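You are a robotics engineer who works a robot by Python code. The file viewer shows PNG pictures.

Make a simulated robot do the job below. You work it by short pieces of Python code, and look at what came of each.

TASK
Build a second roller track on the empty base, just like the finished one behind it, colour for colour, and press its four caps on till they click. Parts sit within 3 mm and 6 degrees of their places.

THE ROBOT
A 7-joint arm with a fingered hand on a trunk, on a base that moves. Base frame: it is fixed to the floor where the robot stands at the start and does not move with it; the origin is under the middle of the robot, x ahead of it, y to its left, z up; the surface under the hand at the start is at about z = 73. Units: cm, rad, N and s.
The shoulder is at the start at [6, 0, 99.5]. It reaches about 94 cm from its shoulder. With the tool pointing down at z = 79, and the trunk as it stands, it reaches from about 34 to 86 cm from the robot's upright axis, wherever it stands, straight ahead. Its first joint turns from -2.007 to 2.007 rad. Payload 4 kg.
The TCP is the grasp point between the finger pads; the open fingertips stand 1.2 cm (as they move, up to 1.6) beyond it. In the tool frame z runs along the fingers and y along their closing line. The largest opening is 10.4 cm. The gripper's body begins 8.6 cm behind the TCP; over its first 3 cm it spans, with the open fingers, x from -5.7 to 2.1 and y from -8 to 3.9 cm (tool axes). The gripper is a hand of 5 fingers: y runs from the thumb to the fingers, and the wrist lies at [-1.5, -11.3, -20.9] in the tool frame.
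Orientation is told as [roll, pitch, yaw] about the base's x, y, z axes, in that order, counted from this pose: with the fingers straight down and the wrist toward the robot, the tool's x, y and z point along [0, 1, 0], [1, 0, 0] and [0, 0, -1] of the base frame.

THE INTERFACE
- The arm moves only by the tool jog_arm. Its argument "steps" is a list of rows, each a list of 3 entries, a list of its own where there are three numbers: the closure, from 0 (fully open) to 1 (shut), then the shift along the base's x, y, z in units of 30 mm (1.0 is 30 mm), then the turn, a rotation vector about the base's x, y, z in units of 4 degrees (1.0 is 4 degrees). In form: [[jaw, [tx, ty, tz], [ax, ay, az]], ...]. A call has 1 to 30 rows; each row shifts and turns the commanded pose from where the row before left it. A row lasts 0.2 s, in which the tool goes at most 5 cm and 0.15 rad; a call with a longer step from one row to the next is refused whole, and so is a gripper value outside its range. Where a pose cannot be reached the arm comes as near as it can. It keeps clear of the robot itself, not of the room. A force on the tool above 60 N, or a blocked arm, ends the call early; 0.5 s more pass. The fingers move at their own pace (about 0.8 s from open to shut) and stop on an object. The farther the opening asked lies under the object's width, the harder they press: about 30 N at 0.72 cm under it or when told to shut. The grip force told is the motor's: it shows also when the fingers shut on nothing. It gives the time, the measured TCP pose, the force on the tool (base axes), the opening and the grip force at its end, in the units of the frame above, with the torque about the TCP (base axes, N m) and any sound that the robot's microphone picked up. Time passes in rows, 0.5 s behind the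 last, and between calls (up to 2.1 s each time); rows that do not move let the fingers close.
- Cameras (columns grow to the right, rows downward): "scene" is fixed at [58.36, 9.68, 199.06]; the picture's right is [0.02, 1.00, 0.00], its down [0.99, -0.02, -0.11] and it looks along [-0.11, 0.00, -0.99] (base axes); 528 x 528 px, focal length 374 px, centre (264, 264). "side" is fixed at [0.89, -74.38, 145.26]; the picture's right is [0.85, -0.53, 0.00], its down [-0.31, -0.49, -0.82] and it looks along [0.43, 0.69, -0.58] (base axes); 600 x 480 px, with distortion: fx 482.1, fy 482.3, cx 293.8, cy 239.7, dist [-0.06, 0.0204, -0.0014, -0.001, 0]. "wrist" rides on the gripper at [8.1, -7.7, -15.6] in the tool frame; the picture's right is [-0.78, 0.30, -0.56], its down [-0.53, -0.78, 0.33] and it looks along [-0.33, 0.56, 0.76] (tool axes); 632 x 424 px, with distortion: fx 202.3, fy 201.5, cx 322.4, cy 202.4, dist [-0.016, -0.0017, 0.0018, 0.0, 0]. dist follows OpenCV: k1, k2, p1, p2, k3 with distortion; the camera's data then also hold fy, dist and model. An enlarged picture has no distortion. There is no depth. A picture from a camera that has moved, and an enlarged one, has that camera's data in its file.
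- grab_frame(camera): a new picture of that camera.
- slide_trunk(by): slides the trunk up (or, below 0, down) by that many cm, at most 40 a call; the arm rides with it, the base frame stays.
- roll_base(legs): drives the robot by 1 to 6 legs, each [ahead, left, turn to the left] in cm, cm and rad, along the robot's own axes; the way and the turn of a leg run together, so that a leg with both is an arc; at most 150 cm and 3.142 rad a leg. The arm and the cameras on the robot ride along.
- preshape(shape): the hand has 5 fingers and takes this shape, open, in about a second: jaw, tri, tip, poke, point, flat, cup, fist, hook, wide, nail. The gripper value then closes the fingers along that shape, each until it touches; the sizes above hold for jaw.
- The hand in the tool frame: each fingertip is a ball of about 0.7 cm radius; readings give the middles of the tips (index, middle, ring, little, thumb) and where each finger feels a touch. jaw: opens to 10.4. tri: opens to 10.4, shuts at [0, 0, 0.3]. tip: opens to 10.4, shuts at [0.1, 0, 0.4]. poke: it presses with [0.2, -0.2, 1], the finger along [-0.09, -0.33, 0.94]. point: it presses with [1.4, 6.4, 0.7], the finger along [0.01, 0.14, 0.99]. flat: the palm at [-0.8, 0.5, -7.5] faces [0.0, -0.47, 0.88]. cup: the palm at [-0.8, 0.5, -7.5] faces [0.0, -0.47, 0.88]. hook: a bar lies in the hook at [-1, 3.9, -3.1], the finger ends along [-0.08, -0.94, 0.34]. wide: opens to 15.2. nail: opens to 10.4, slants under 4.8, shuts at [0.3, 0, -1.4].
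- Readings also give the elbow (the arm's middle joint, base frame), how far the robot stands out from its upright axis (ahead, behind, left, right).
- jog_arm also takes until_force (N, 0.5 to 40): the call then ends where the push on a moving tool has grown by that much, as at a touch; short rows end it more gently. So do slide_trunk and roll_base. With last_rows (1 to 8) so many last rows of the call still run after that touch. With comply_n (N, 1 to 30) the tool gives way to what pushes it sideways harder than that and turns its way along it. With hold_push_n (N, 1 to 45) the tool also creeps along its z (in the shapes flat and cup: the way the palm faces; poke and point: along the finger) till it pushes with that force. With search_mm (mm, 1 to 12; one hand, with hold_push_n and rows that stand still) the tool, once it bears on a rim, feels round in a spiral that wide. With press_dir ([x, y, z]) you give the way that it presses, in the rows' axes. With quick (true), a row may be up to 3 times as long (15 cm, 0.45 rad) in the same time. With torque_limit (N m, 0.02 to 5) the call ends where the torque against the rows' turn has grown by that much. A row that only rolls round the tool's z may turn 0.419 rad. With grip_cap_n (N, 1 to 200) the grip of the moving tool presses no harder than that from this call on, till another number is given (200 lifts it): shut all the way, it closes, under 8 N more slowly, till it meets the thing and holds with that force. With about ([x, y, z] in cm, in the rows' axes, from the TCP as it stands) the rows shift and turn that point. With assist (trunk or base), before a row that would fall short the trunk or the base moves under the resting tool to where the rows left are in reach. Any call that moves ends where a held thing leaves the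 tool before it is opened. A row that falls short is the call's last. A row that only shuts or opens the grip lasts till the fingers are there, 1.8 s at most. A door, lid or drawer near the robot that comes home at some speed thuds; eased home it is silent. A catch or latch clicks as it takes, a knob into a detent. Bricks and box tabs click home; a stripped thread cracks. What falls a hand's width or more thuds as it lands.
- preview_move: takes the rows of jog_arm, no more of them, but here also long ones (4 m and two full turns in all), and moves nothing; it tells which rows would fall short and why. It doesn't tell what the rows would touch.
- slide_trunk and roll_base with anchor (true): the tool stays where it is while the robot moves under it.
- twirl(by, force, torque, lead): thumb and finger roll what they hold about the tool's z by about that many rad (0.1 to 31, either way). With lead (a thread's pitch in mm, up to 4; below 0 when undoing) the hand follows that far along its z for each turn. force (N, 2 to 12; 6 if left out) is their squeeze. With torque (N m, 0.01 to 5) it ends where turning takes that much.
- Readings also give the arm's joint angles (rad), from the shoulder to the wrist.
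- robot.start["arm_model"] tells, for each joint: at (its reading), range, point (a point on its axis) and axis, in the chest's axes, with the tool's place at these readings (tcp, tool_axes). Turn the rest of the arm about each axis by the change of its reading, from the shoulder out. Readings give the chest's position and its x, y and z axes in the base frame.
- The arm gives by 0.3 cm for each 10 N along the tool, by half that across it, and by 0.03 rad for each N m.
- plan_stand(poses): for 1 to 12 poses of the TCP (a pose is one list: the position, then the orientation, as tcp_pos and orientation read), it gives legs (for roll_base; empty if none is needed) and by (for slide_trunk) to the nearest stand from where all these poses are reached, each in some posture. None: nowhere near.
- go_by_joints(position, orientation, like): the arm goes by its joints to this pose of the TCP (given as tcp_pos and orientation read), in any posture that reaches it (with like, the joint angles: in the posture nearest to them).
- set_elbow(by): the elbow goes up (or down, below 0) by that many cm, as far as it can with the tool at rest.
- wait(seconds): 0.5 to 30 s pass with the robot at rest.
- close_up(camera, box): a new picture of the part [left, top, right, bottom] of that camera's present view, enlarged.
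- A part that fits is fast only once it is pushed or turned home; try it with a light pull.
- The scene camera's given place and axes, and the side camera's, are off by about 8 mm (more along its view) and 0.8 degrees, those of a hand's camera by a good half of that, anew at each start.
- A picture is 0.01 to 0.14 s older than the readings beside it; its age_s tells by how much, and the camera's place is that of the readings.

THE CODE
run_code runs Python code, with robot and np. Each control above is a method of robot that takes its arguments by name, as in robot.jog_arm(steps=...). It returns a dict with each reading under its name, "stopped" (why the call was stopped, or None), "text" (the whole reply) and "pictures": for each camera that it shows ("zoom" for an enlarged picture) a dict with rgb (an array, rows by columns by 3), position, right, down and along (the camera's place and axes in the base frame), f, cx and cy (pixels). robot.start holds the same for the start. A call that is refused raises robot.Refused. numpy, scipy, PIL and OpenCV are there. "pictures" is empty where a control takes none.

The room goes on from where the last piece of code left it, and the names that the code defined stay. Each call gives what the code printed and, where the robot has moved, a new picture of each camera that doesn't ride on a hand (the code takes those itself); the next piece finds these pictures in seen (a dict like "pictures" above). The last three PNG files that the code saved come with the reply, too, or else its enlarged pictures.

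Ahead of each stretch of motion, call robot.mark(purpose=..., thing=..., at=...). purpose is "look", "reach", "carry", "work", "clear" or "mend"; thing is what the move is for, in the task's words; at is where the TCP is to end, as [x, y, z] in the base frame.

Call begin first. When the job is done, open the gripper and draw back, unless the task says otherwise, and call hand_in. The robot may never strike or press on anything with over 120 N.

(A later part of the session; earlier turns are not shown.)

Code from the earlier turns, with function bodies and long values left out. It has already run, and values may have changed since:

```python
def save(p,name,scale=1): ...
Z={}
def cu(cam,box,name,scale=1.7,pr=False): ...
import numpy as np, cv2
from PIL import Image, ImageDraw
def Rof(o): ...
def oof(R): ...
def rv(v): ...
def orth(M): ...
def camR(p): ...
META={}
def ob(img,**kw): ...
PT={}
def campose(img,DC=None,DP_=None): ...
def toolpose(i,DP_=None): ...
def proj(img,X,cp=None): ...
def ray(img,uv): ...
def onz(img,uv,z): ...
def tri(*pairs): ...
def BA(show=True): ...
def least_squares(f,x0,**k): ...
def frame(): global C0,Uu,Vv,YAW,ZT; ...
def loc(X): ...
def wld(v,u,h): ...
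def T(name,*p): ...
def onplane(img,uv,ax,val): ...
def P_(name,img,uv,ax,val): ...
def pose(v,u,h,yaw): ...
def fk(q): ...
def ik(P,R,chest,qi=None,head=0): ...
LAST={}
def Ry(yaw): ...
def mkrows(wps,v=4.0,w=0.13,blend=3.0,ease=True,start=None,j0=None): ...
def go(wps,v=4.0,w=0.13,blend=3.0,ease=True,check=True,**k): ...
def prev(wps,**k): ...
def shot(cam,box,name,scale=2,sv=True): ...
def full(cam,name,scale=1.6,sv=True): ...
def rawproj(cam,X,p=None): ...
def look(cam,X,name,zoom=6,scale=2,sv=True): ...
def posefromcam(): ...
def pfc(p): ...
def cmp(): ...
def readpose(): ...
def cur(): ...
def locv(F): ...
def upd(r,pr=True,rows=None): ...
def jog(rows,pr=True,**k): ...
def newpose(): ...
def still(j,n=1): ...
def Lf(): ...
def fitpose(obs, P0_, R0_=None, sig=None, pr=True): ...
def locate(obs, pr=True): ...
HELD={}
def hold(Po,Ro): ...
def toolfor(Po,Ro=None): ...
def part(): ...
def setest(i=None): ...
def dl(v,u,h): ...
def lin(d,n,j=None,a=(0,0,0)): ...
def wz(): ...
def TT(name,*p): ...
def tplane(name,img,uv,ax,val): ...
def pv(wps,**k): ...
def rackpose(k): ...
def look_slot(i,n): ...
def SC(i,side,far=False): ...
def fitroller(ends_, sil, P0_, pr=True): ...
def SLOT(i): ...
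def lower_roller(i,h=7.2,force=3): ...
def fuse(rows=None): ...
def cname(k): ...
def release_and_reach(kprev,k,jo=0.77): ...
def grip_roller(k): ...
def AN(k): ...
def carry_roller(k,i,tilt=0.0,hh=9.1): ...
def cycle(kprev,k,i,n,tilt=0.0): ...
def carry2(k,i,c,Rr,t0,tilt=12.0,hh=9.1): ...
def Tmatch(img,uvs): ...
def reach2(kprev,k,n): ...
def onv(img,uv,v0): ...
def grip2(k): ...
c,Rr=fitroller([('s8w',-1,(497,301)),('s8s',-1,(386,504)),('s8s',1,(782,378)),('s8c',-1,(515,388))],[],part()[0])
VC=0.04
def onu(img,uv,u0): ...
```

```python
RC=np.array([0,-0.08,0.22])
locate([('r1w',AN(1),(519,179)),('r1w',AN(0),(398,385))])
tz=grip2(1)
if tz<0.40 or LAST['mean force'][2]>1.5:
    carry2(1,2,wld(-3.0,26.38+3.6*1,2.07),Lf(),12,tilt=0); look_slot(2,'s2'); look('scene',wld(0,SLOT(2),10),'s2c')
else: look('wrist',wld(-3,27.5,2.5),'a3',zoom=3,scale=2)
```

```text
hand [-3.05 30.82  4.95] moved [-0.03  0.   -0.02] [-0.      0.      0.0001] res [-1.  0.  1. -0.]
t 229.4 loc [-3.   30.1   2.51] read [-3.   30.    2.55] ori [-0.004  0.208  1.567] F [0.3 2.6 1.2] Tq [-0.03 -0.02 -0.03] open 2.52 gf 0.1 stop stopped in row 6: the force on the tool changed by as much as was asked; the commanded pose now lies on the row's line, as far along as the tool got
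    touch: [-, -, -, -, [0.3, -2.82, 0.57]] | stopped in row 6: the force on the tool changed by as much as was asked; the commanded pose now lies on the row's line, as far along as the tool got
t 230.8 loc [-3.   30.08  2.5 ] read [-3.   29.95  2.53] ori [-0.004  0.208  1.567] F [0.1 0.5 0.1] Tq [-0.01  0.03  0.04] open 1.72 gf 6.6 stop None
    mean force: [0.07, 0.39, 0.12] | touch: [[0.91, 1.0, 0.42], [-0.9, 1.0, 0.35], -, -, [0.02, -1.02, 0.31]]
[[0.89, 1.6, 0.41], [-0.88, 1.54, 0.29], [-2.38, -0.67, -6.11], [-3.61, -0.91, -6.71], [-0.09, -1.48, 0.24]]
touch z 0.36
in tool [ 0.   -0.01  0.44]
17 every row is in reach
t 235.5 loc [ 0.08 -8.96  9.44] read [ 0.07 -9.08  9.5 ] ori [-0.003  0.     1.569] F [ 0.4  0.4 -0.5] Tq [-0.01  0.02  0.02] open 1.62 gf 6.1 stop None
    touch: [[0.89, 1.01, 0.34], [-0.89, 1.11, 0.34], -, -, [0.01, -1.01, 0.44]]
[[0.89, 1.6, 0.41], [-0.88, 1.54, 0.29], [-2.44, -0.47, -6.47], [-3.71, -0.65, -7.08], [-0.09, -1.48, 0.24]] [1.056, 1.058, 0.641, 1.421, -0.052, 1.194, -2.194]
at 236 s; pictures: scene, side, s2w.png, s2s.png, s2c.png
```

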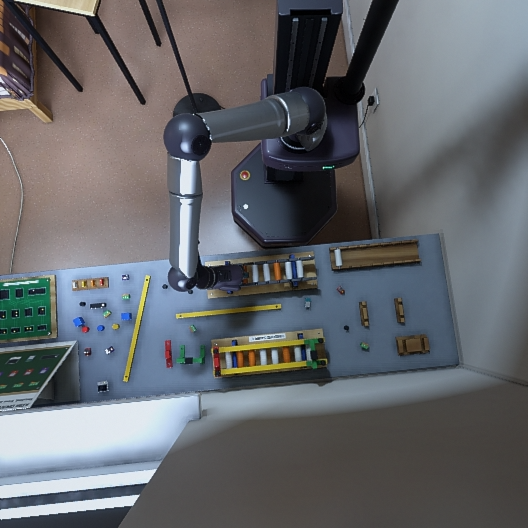

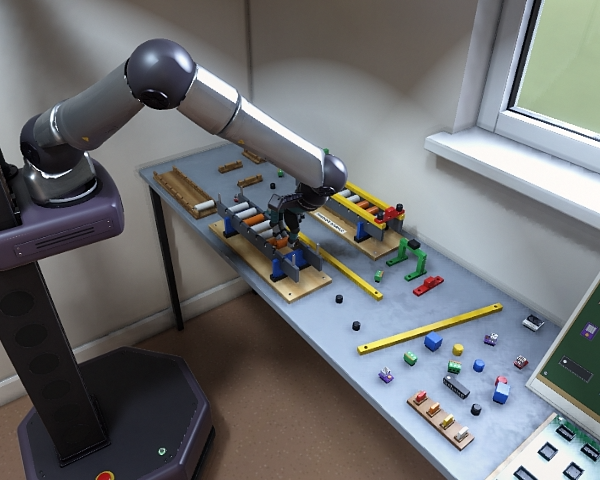

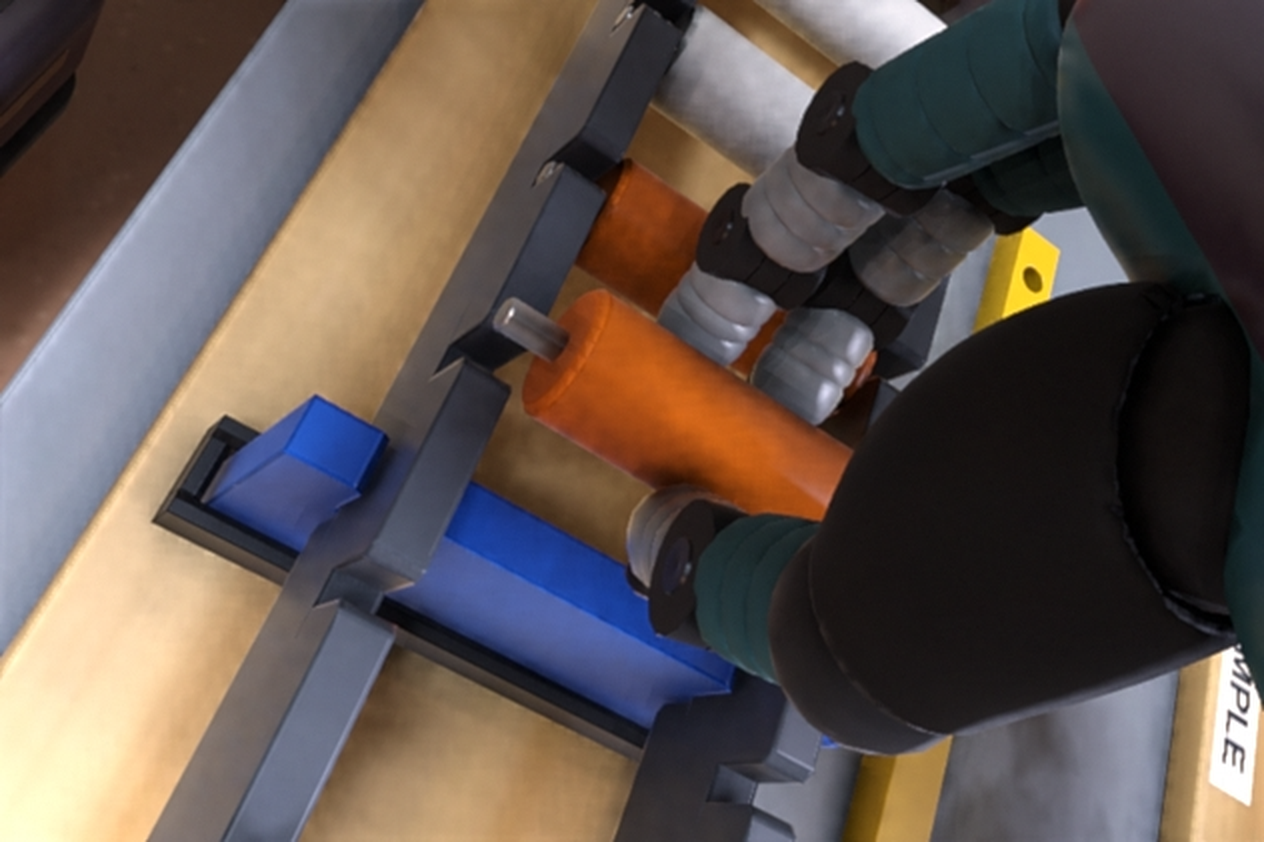

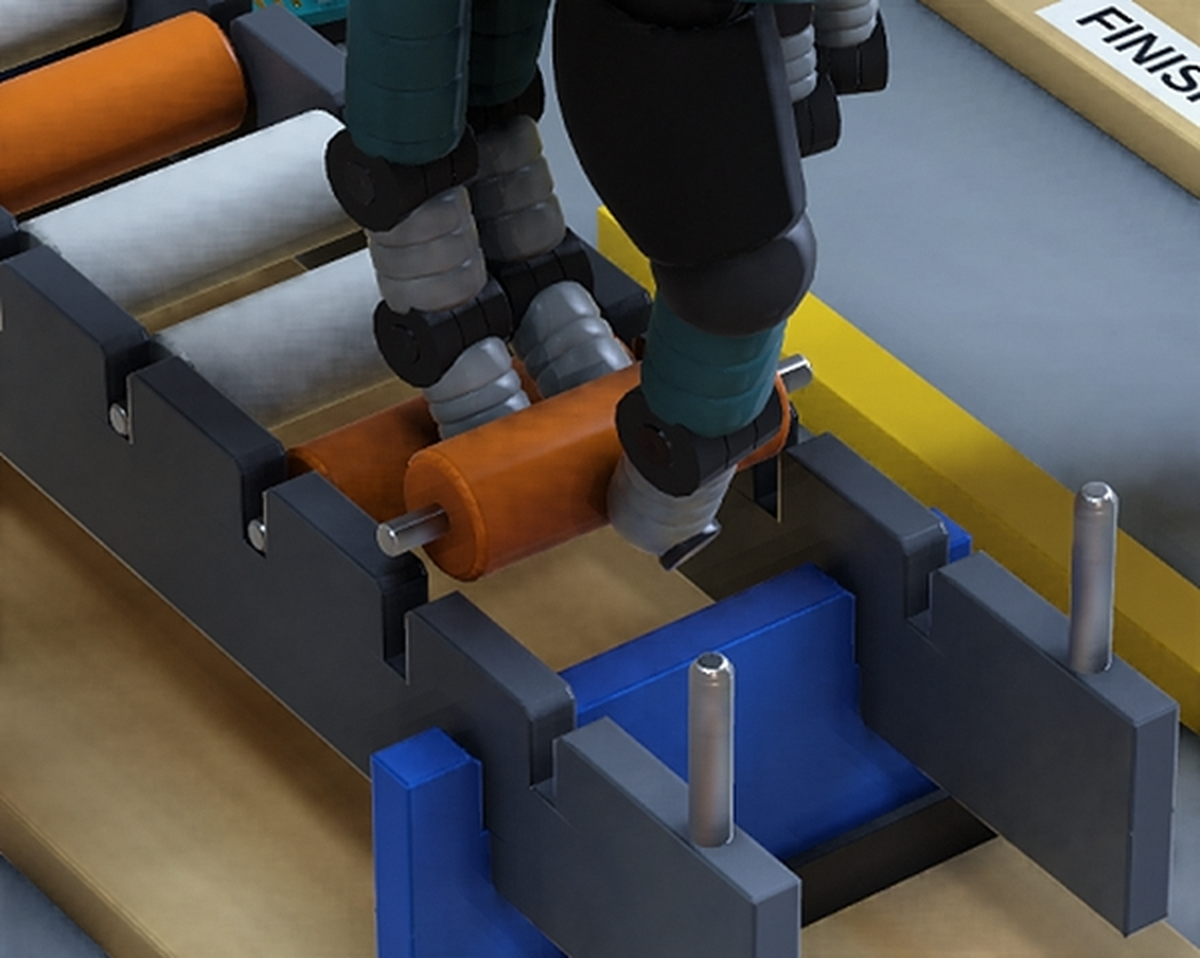

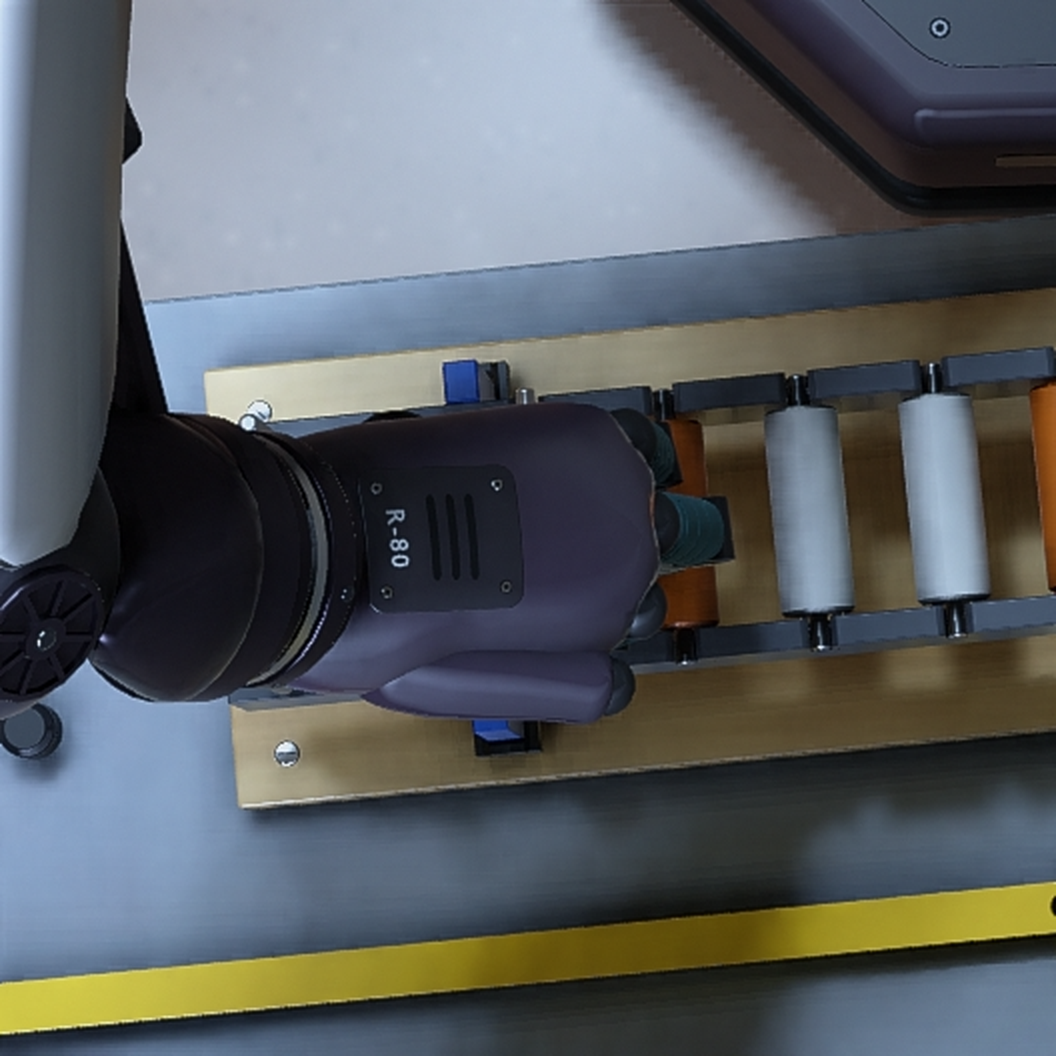

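```python
locate(Tmatch('s2c',[(376,488),(496,485),(387,592),(506,586)])+[('s2w',SC(2,-1),(429,381)),('s2w',SC(1,-1),(312,607)),('s2w',SC(3,-1),(530,187))])
c,Rr=fitroller([('s2w',-1,(505,314)),('s2s',-1,(387,540)),('s2s',1,(804,368)),('s2c',-1,(525,389))],[],part()[0])
hold(c,Rr)
assert np.linalg.norm(loc(c)[:2]-[VC,SLOT(2)])<0.4
print('pins',onu('s2s',(712,661),-16.07),onu('s2s',(1096,489),-16.07))
lower_roller(2,h=7.62)
if LAST['stopped'] is None: reach2(1,0,'r0')
else: look_slot(2,'s2b')
```

```text
hand [ 0.01 -9.01  9.39] moved [-0.07 -0.05 -0.05] [-0.0005 -0.0002  0.    ] res [-1.  0.  1. -1. -0.  0. -0.  1.  2. -4. -2.  1. -1.  3.]
roller [ 0.04 -8.96  8.96] yaw,pitch [0.1 0.9] sd [0.04 0.06 0.06] [0.7 0.7] res [-0.5  0.1 -0.1 -0.4  0.  -0.   0.2  0.7]
in tool [-0.03  0.05  0.43]
pins [ -3.21 -16.07  11.03] [  3.35 -16.07  11.05]
t 237.2 loc [-0.02 -9.12  8.06] read [-0.13 -9.27  8.19] ori [-0.019  0.001  1.569] F [0.6 1.4 0.1] Tq [-0.01  0.03  0.03] open 1.62 gf 5.8 stop None
    touch: [[0.92, 1.03, 0.36], [-0.95, 1.15, 0.35], -, -, [-0.05, -0.96, 0.48]]
6 roller at [ 0.02 -9.07  7.63]
15 every row is in reach
t 243.2 loc [-2.97 27.11  4.84] read [-3.02 27.03  4.9 ] ori [-0.002  0.208  1.569] F [0.9 0.2 0.3] Tq [-0.02  0.01 -0.02] open 2.35 gf 0.0 stop None
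0 [515. 177.]
at 243 s; pictures: scene, side, r0w.png, r0p.png
```

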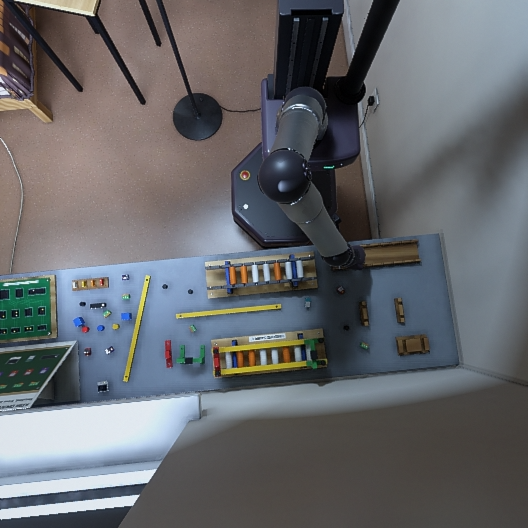

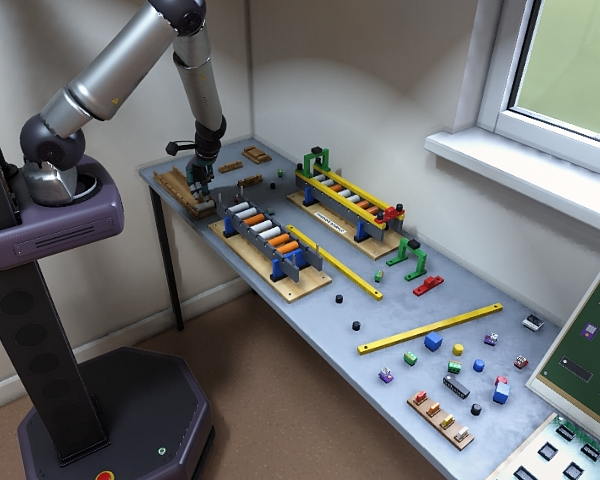

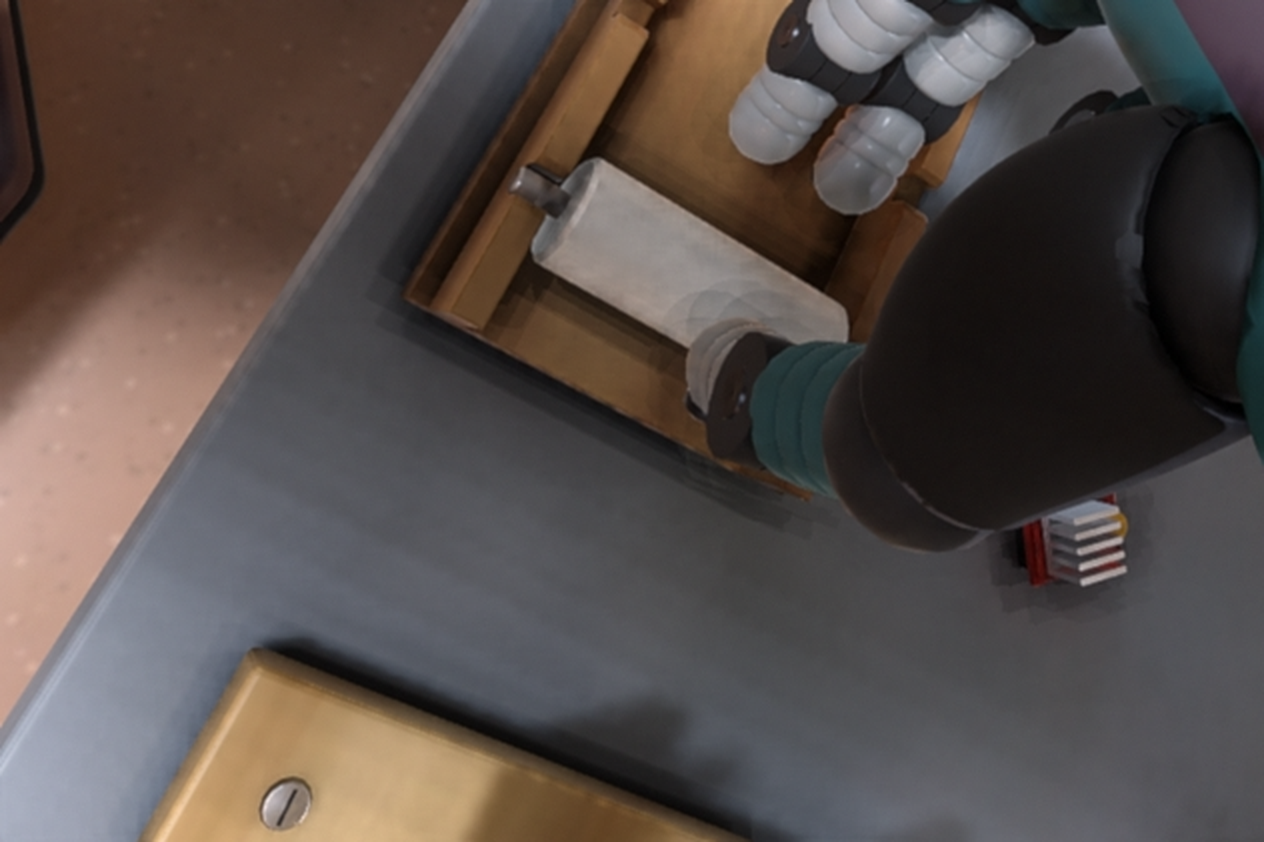

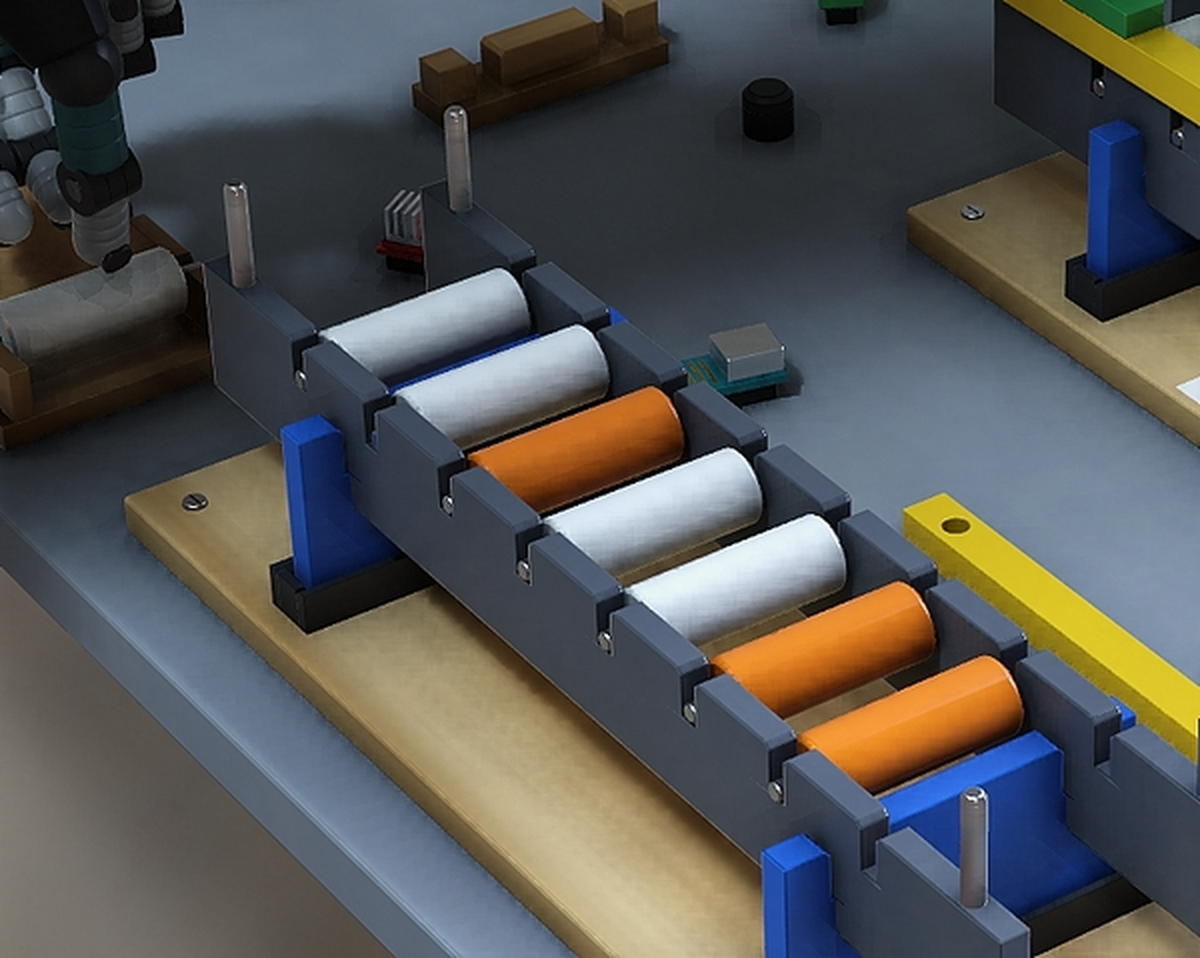

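```python
RC=np.array([0,-0.05,0.24])
locate([('r0w',AN(0),(517,181)),('r0w','b_nl',(286,803))])
tz=grip2(0)
hold(wld(-3.0,26.38,2.07),Lf())
if HELD['t'][2]<0.33 and (tz<0.43 or LAST['mean force'][2]>1.5):
    carry2(0,1,wld(-3.0,26.38,2.07),Lf(),12,tilt=0); look_slot(1,'s1'); look('scene',wld(0,SLOT(1),10),'s1c')
else: look('wrist',wld(-3,24,2.5),'a3',zoom=3,scale=2)
```

```text
hand [-2.98 27.08  4.92] moved [-0.01 -0.03  0.07] [-0.0003  0.      0.0002] res [-0. -2.  0.  1.]
t 244.8 loc [-3.   26.47  2.34] read [-3.   26.32  2.53] ori [-0.001  0.208  1.571] F [0.3 1.8 4.3] Tq [0.13 0.01 0.  ] open 2.36 gf 0.0 stop None
    touch: [[0.52, 2.06, 1.17], -, -, -, -]
t 245.8 loc [-3.   26.44  2.34] read [-2.89 26.23  2.35] ori [-0.002  0.207  1.571] F [-0.6  1.5  2.6] Tq [ 0.03 -0.01 -0.01] open 1.52 gf 5.8 stop None
    mean force: [-0.03, 1.36, 3.57] | touch: [[0.81, 1.16, 0.61], [-0.91, 0.97, 0.26], -, -, [0.02, -0.92, 0.35]]
[[0.92, 1.45, 0.38], [-0.76, 1.57, 0.37], [-2.42, -0.7, -5.85], [-3.63, -0.82, -6.38], [0.04, -1.52, 0.25]]
touch z 0.41
in tool [ 0.   -0.    0.28]
in tool [ 0.   -0.    0.28]
17 every row is in reach
t 250.6 loc [  0.12 -12.48   9.19] read [  0.09 -12.58   9.21] ori [0.003 0.001 1.571] F [-0.3  0.3 -0.2] Tq [-0.02 -0.03  0.02] open 1.55 gf 6.1 stop None
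    touch: [[0.88, 0.96, 0.34], [-0.85, 1.08, 0.34], -, -, [0.05, -1.0, 0.41]]
[[0.92, 1.45, 0.38], [-0.76, 1.57, 0.37], [-2.5, -0.52, -6.52], [-3.66, -0.58, -7.02], [0.04, -1.52, 0.25]] [1.066, 1.107, 0.628, 1.307, -0.079, 1.276, -2.22]
at 251 s; pictures: scene, side, s1w.png, s1s.png, s1c.png
```

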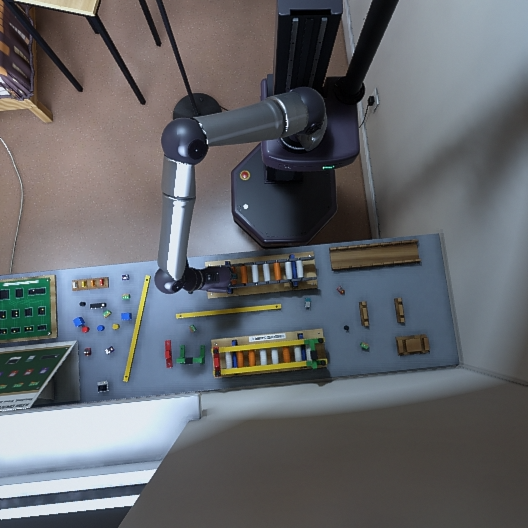

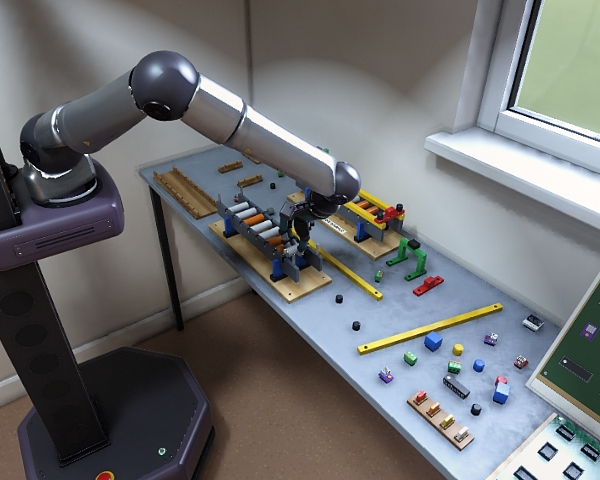

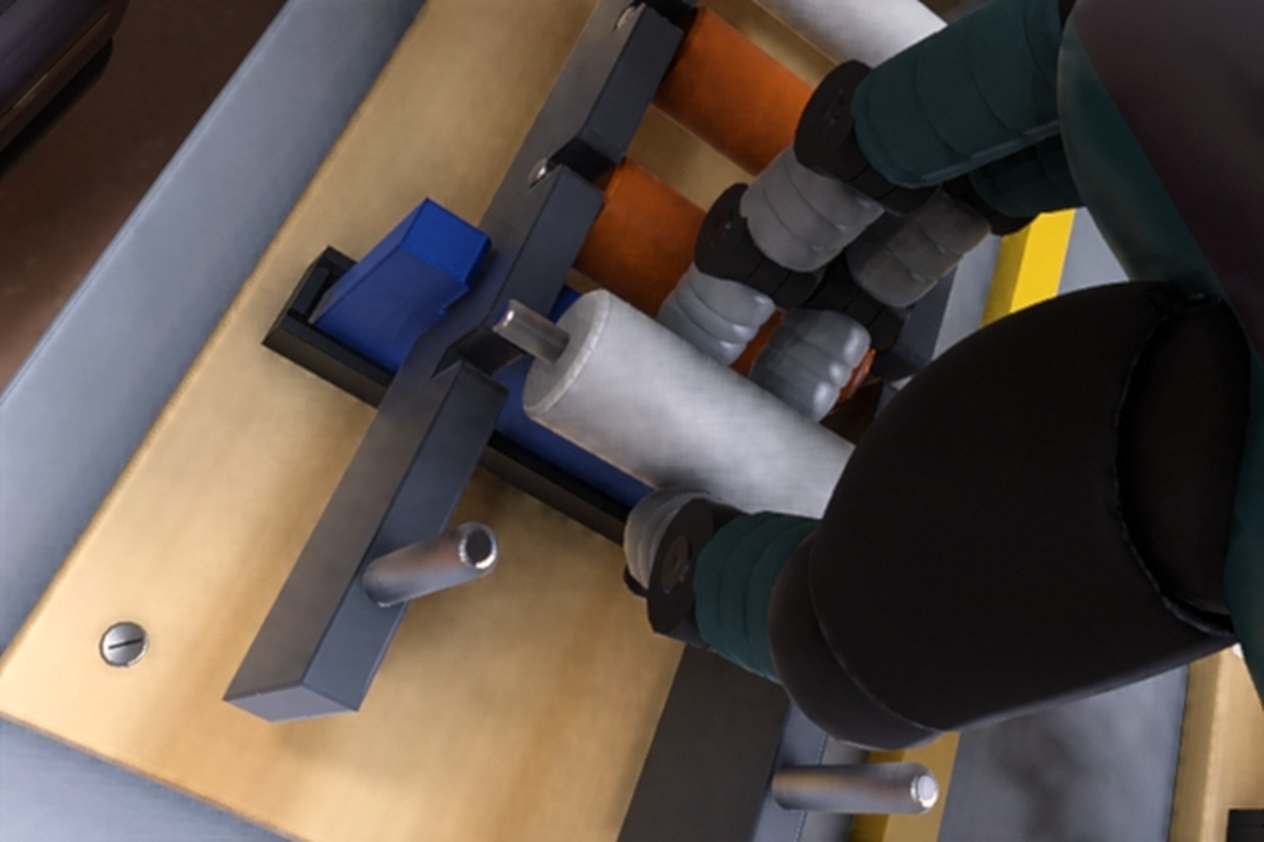

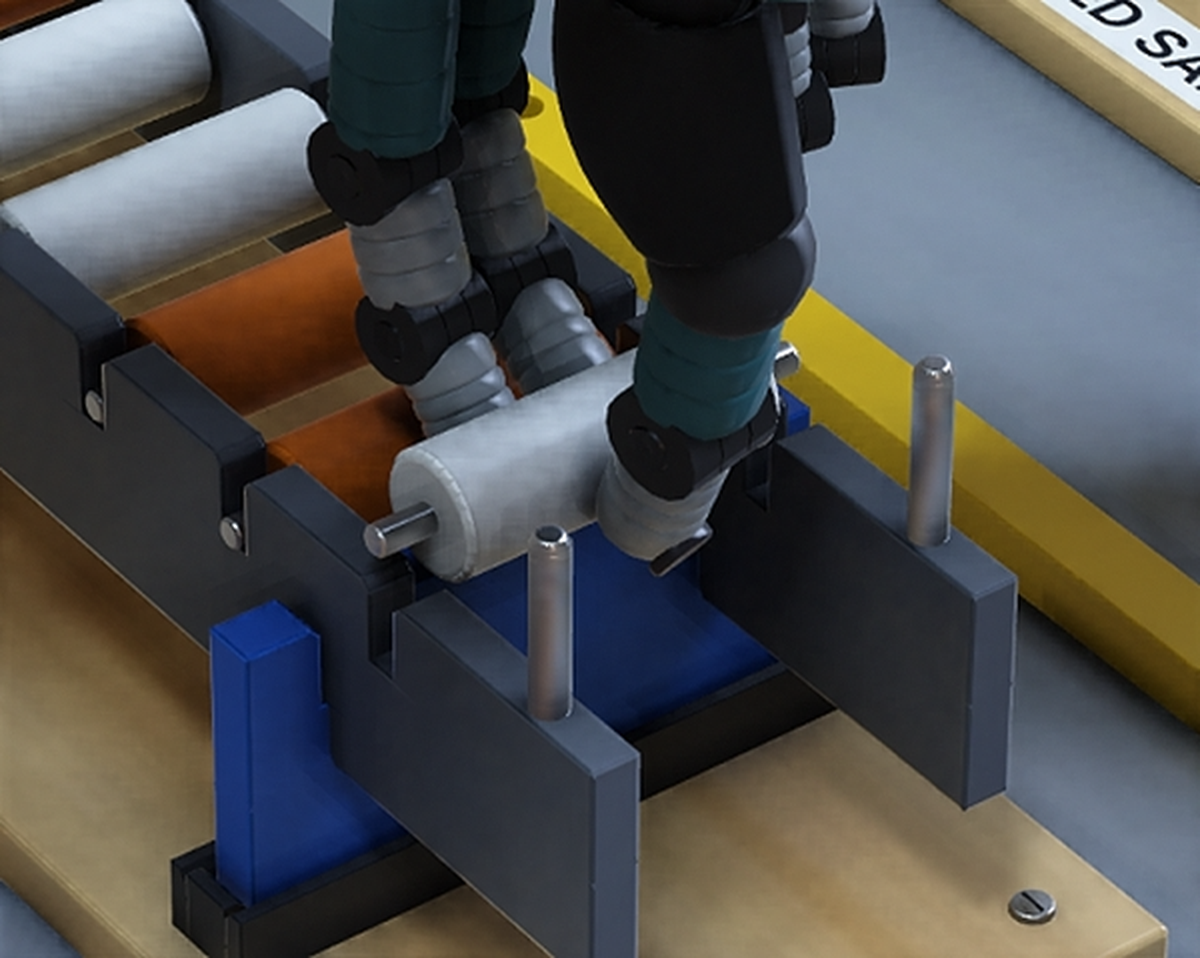

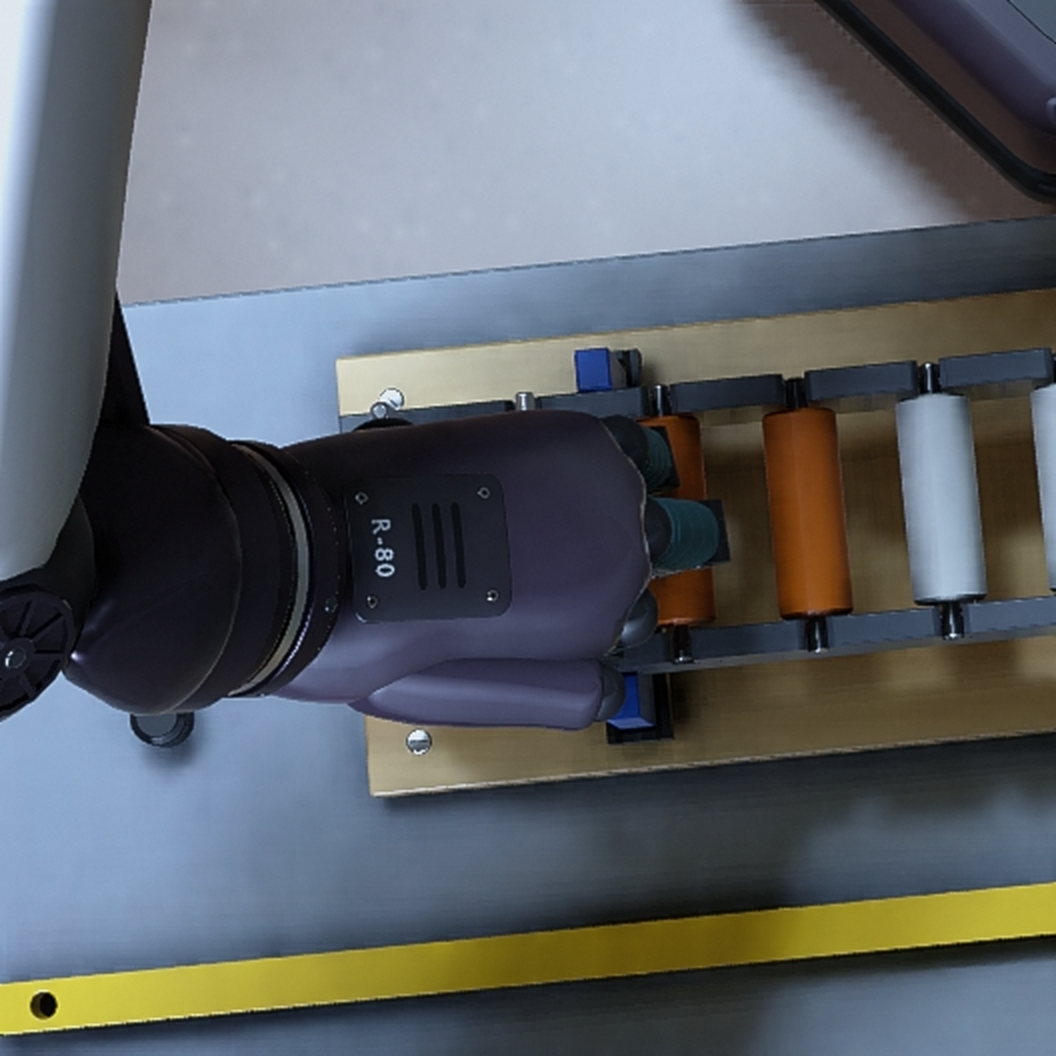

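```python
locate(Tmatch('s1c',[(362,498),(483,492),(372,601),(492,596)])+[('s1w',SC(1,-1),(429,381)),('s1w',SC(2,-1),(528,187)),('s1w','b_nr',(123,644))])
c,Rr=fitroller([('s1w',-1,(505,316)),('s1s',-1,(375,541)),('s1s',1,(790,357)),('s1c',-1,(524,393))],[],part()[0])
hold(c,Rr)
assert np.linalg.norm(loc(c)[:2]-[VC,SLOT(1)])<0.4
def tri2(*obs):
    A=np.zeros((3,3)); b=np.zeros(3)
    for img,uv in obs:
        t,e=ray(img,uv); M=np.eye(3)-np.outer(e,e); X0=t+e*((ZT+8-t[2])/e[2]); w=1/ (np.linalg.norm(X0-t)+30)**2; A+=w*M; b+=w*M@t
    X=np.linalg.solve(A,b); print(loc(X).round(2),'res',[(proj(i,X)-np.array(uv)).round(0).tolist() for i,uv in obs]); return X
PnR=tri2(('s1w',(478,548)),('s1s',(550,535)),('s1c',(379,411)))
PfR=tri2(('s1w',(924,790)),('s1s',(933,363)))
lower_roller(1,h=7.62)
look_slot(1,'s1b')
```

```text
hand [  0.08 -12.47   9.17] moved [-0.04  0.01 -0.02] [ 0.0003 -0.0006 -0.0003] res [-1. -0.  1.  1. -0.  1.  1. -0. -0. -2.  0.  3.  1. -1.]
roller [  0.1  -12.42   8.82] yaw,pitch [1.2 1. ] sd [0.04 0.06 0.06] [0.6 0.6] res [-0.6  0.   0.  -0.4  0.  -0.   0.3  0.6]
in tool [-0.02  0.06  0.35]
[ -3.21 -16.06  11.03] res [[-1.0, -0.0], [1.0, -2.0], [1.0, 1.0]]
[  3.32 -16.1   11.1 ] res [[-1.0, -0.0], [3.0, -3.0]]
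t 252.3 loc [  0.02 -12.7    8.01] read [  0.04 -12.67   8.16] ori [-0.017  0.002  1.55 ] F [0.2 0.7 0.1] Tq [-0.01  0.    0.01] open 1.55 gf 5.3 stop None
    touch: [[0.96, 1.13, 0.25], [-0.91, 0.96, 0.26], -, -, [-0.01, -1.04, 0.4]]
6 roller at [  0.05 -12.64   7.66]
at 252 s; pictures: scene, side, s1bw.png, s1bs.png
```

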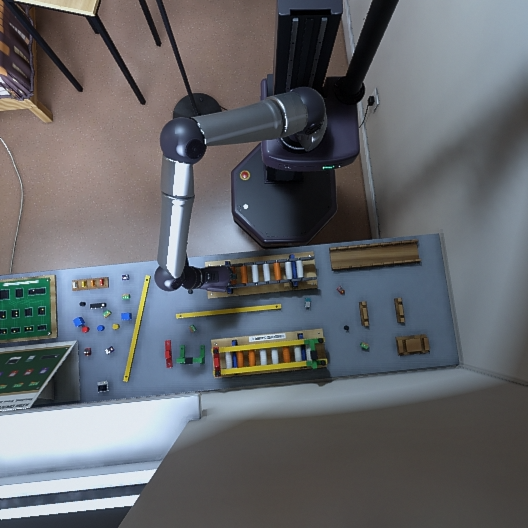

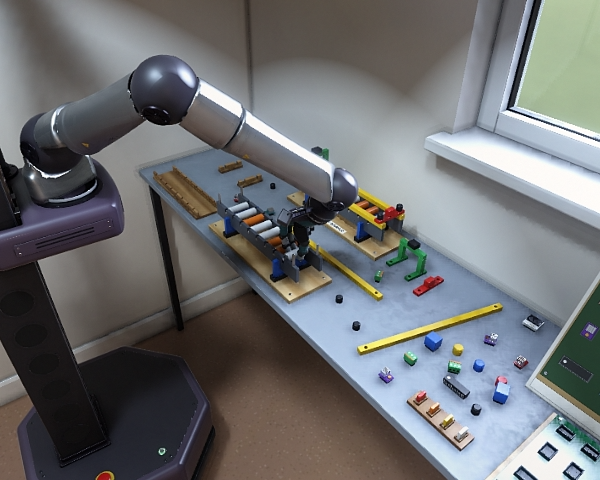

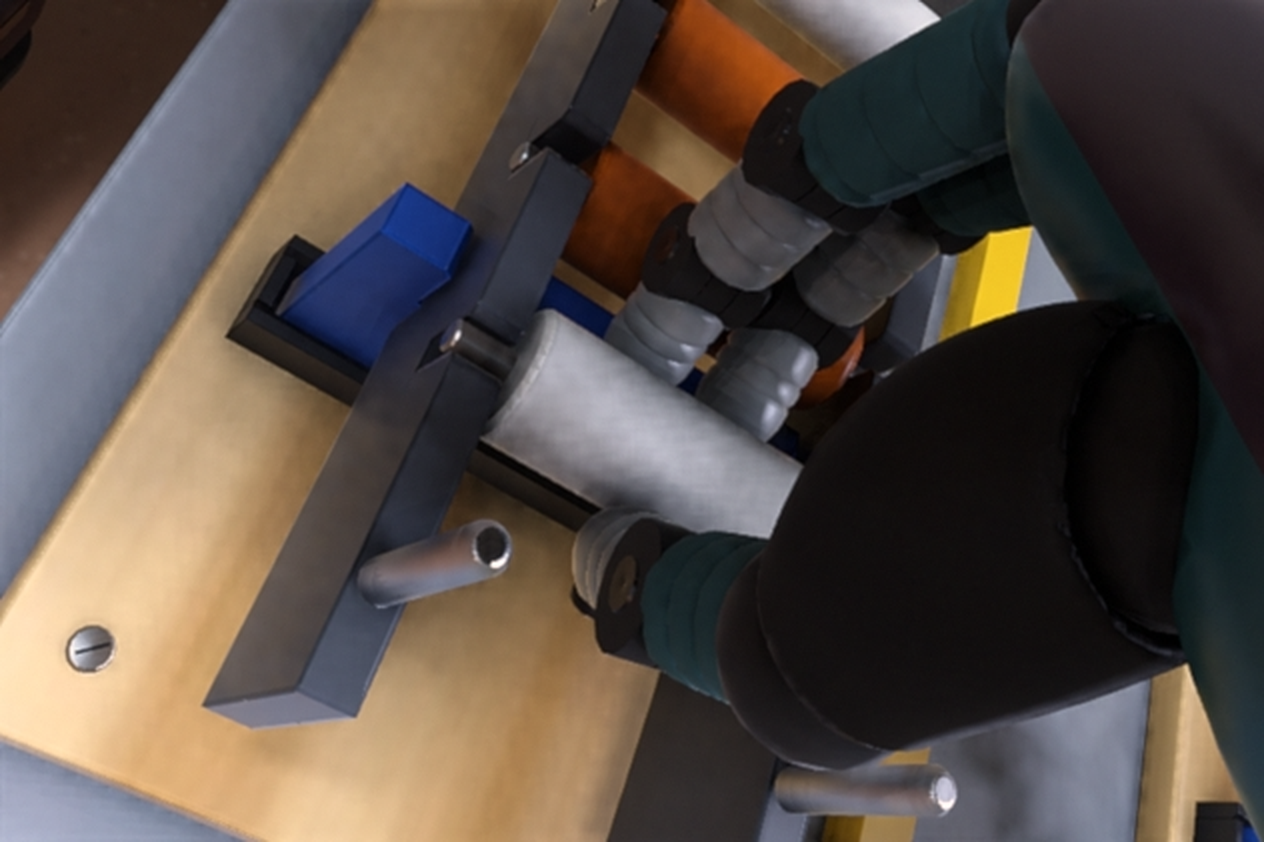

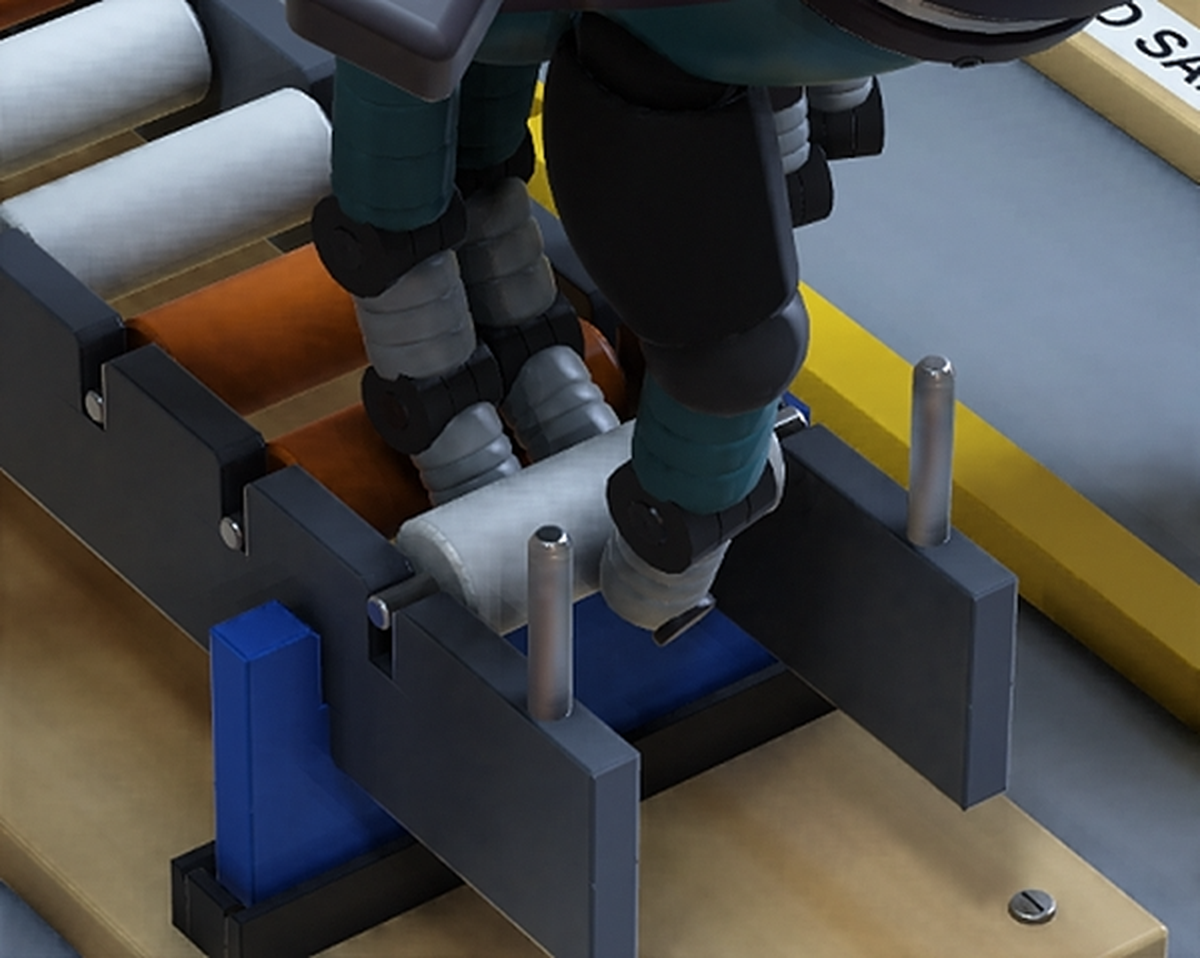

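```python
for n in ['n2','n3','o2','o5','p2','p3','p5','p8','q2','r2','r5','r8']:
    P,R=toolpose(META[n]['pose']); print(n,loc(P).round(1),(oof(R)-[0,0,YAW]).round(2),proj(n,P+R@np.array([-4.17,-7.7,-9.85])).round(0),META[n]['scale'])
def overlay(n,pts,out):
    sc=META[n]['scale']; im=Image.fromarray(Z[n]['rgb']); im=im.resize((int(im.width*sc),int(im.height*sc)),Image.LANCZOS); d=ImageDraw.Draw(im)
    for X in pts:
        u,v=proj(n,X); d.ellipse([u-4,v-4,u+4,v+4],outline=(255,0,0),width=2)
    im.save(out)
P,R=cur()
pin=[P+R@np.array([-4.17,-7.7,z]) for z in (-9.85,-9,-8,-7)]
full('wrist','a3',2,sv=False); overlay('a3',pin,'a3.png')
look('side',P+[0,0,9],'a1',4,2,sv=False); overlay('a1',pin,'a1.png')
```

```text
n2 [ 0.7 10.   5.8] [-0.03 -0.07  1.46] [978. 197.] 2
n3 [ 0.  10.8 10. ] [ 0.   -0.06  1.5 ] [940.  -5.] 2
o2 [16.2  1.   2.4] [-0.  0. -0.] [440. 381.] 2
o5 [16.1  1.1  2.5] [-0.  0. -0.] [432. 377.] 2
p2 [3.2 0.2 9.9] [-0.   -0.    0.12] [ 88. -68.] 2
p3 [3.2 0.2 9.9] [-0.   -0.    0.12] [700. 411.] 2
p5 [3.5 0.3 9.2] [ 0.01 -0.02  0.12] [ 93. -27.] 2
p8 [3.4 0.1 6.7] [ 0.01 -0.03  0.11] [ 94. 101.] 2
q2 [12.2 21.6  2.4] [-0.   -0.   -1.48] [253. 144.] 2
r2 [-3.4  0.   9.8] [ 0.   -0.    0.14] [ 63. -59.] 2
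r5 [-3.3  0.1  9.4] [ 0.01 -0.    0.21] [104. -36.] 2
r8 [-3.2  0.   6.8] [ 0.01 -0.    0.21] [122.  86.] 2
at 252 s; pictures: a3.png, a1.png
```

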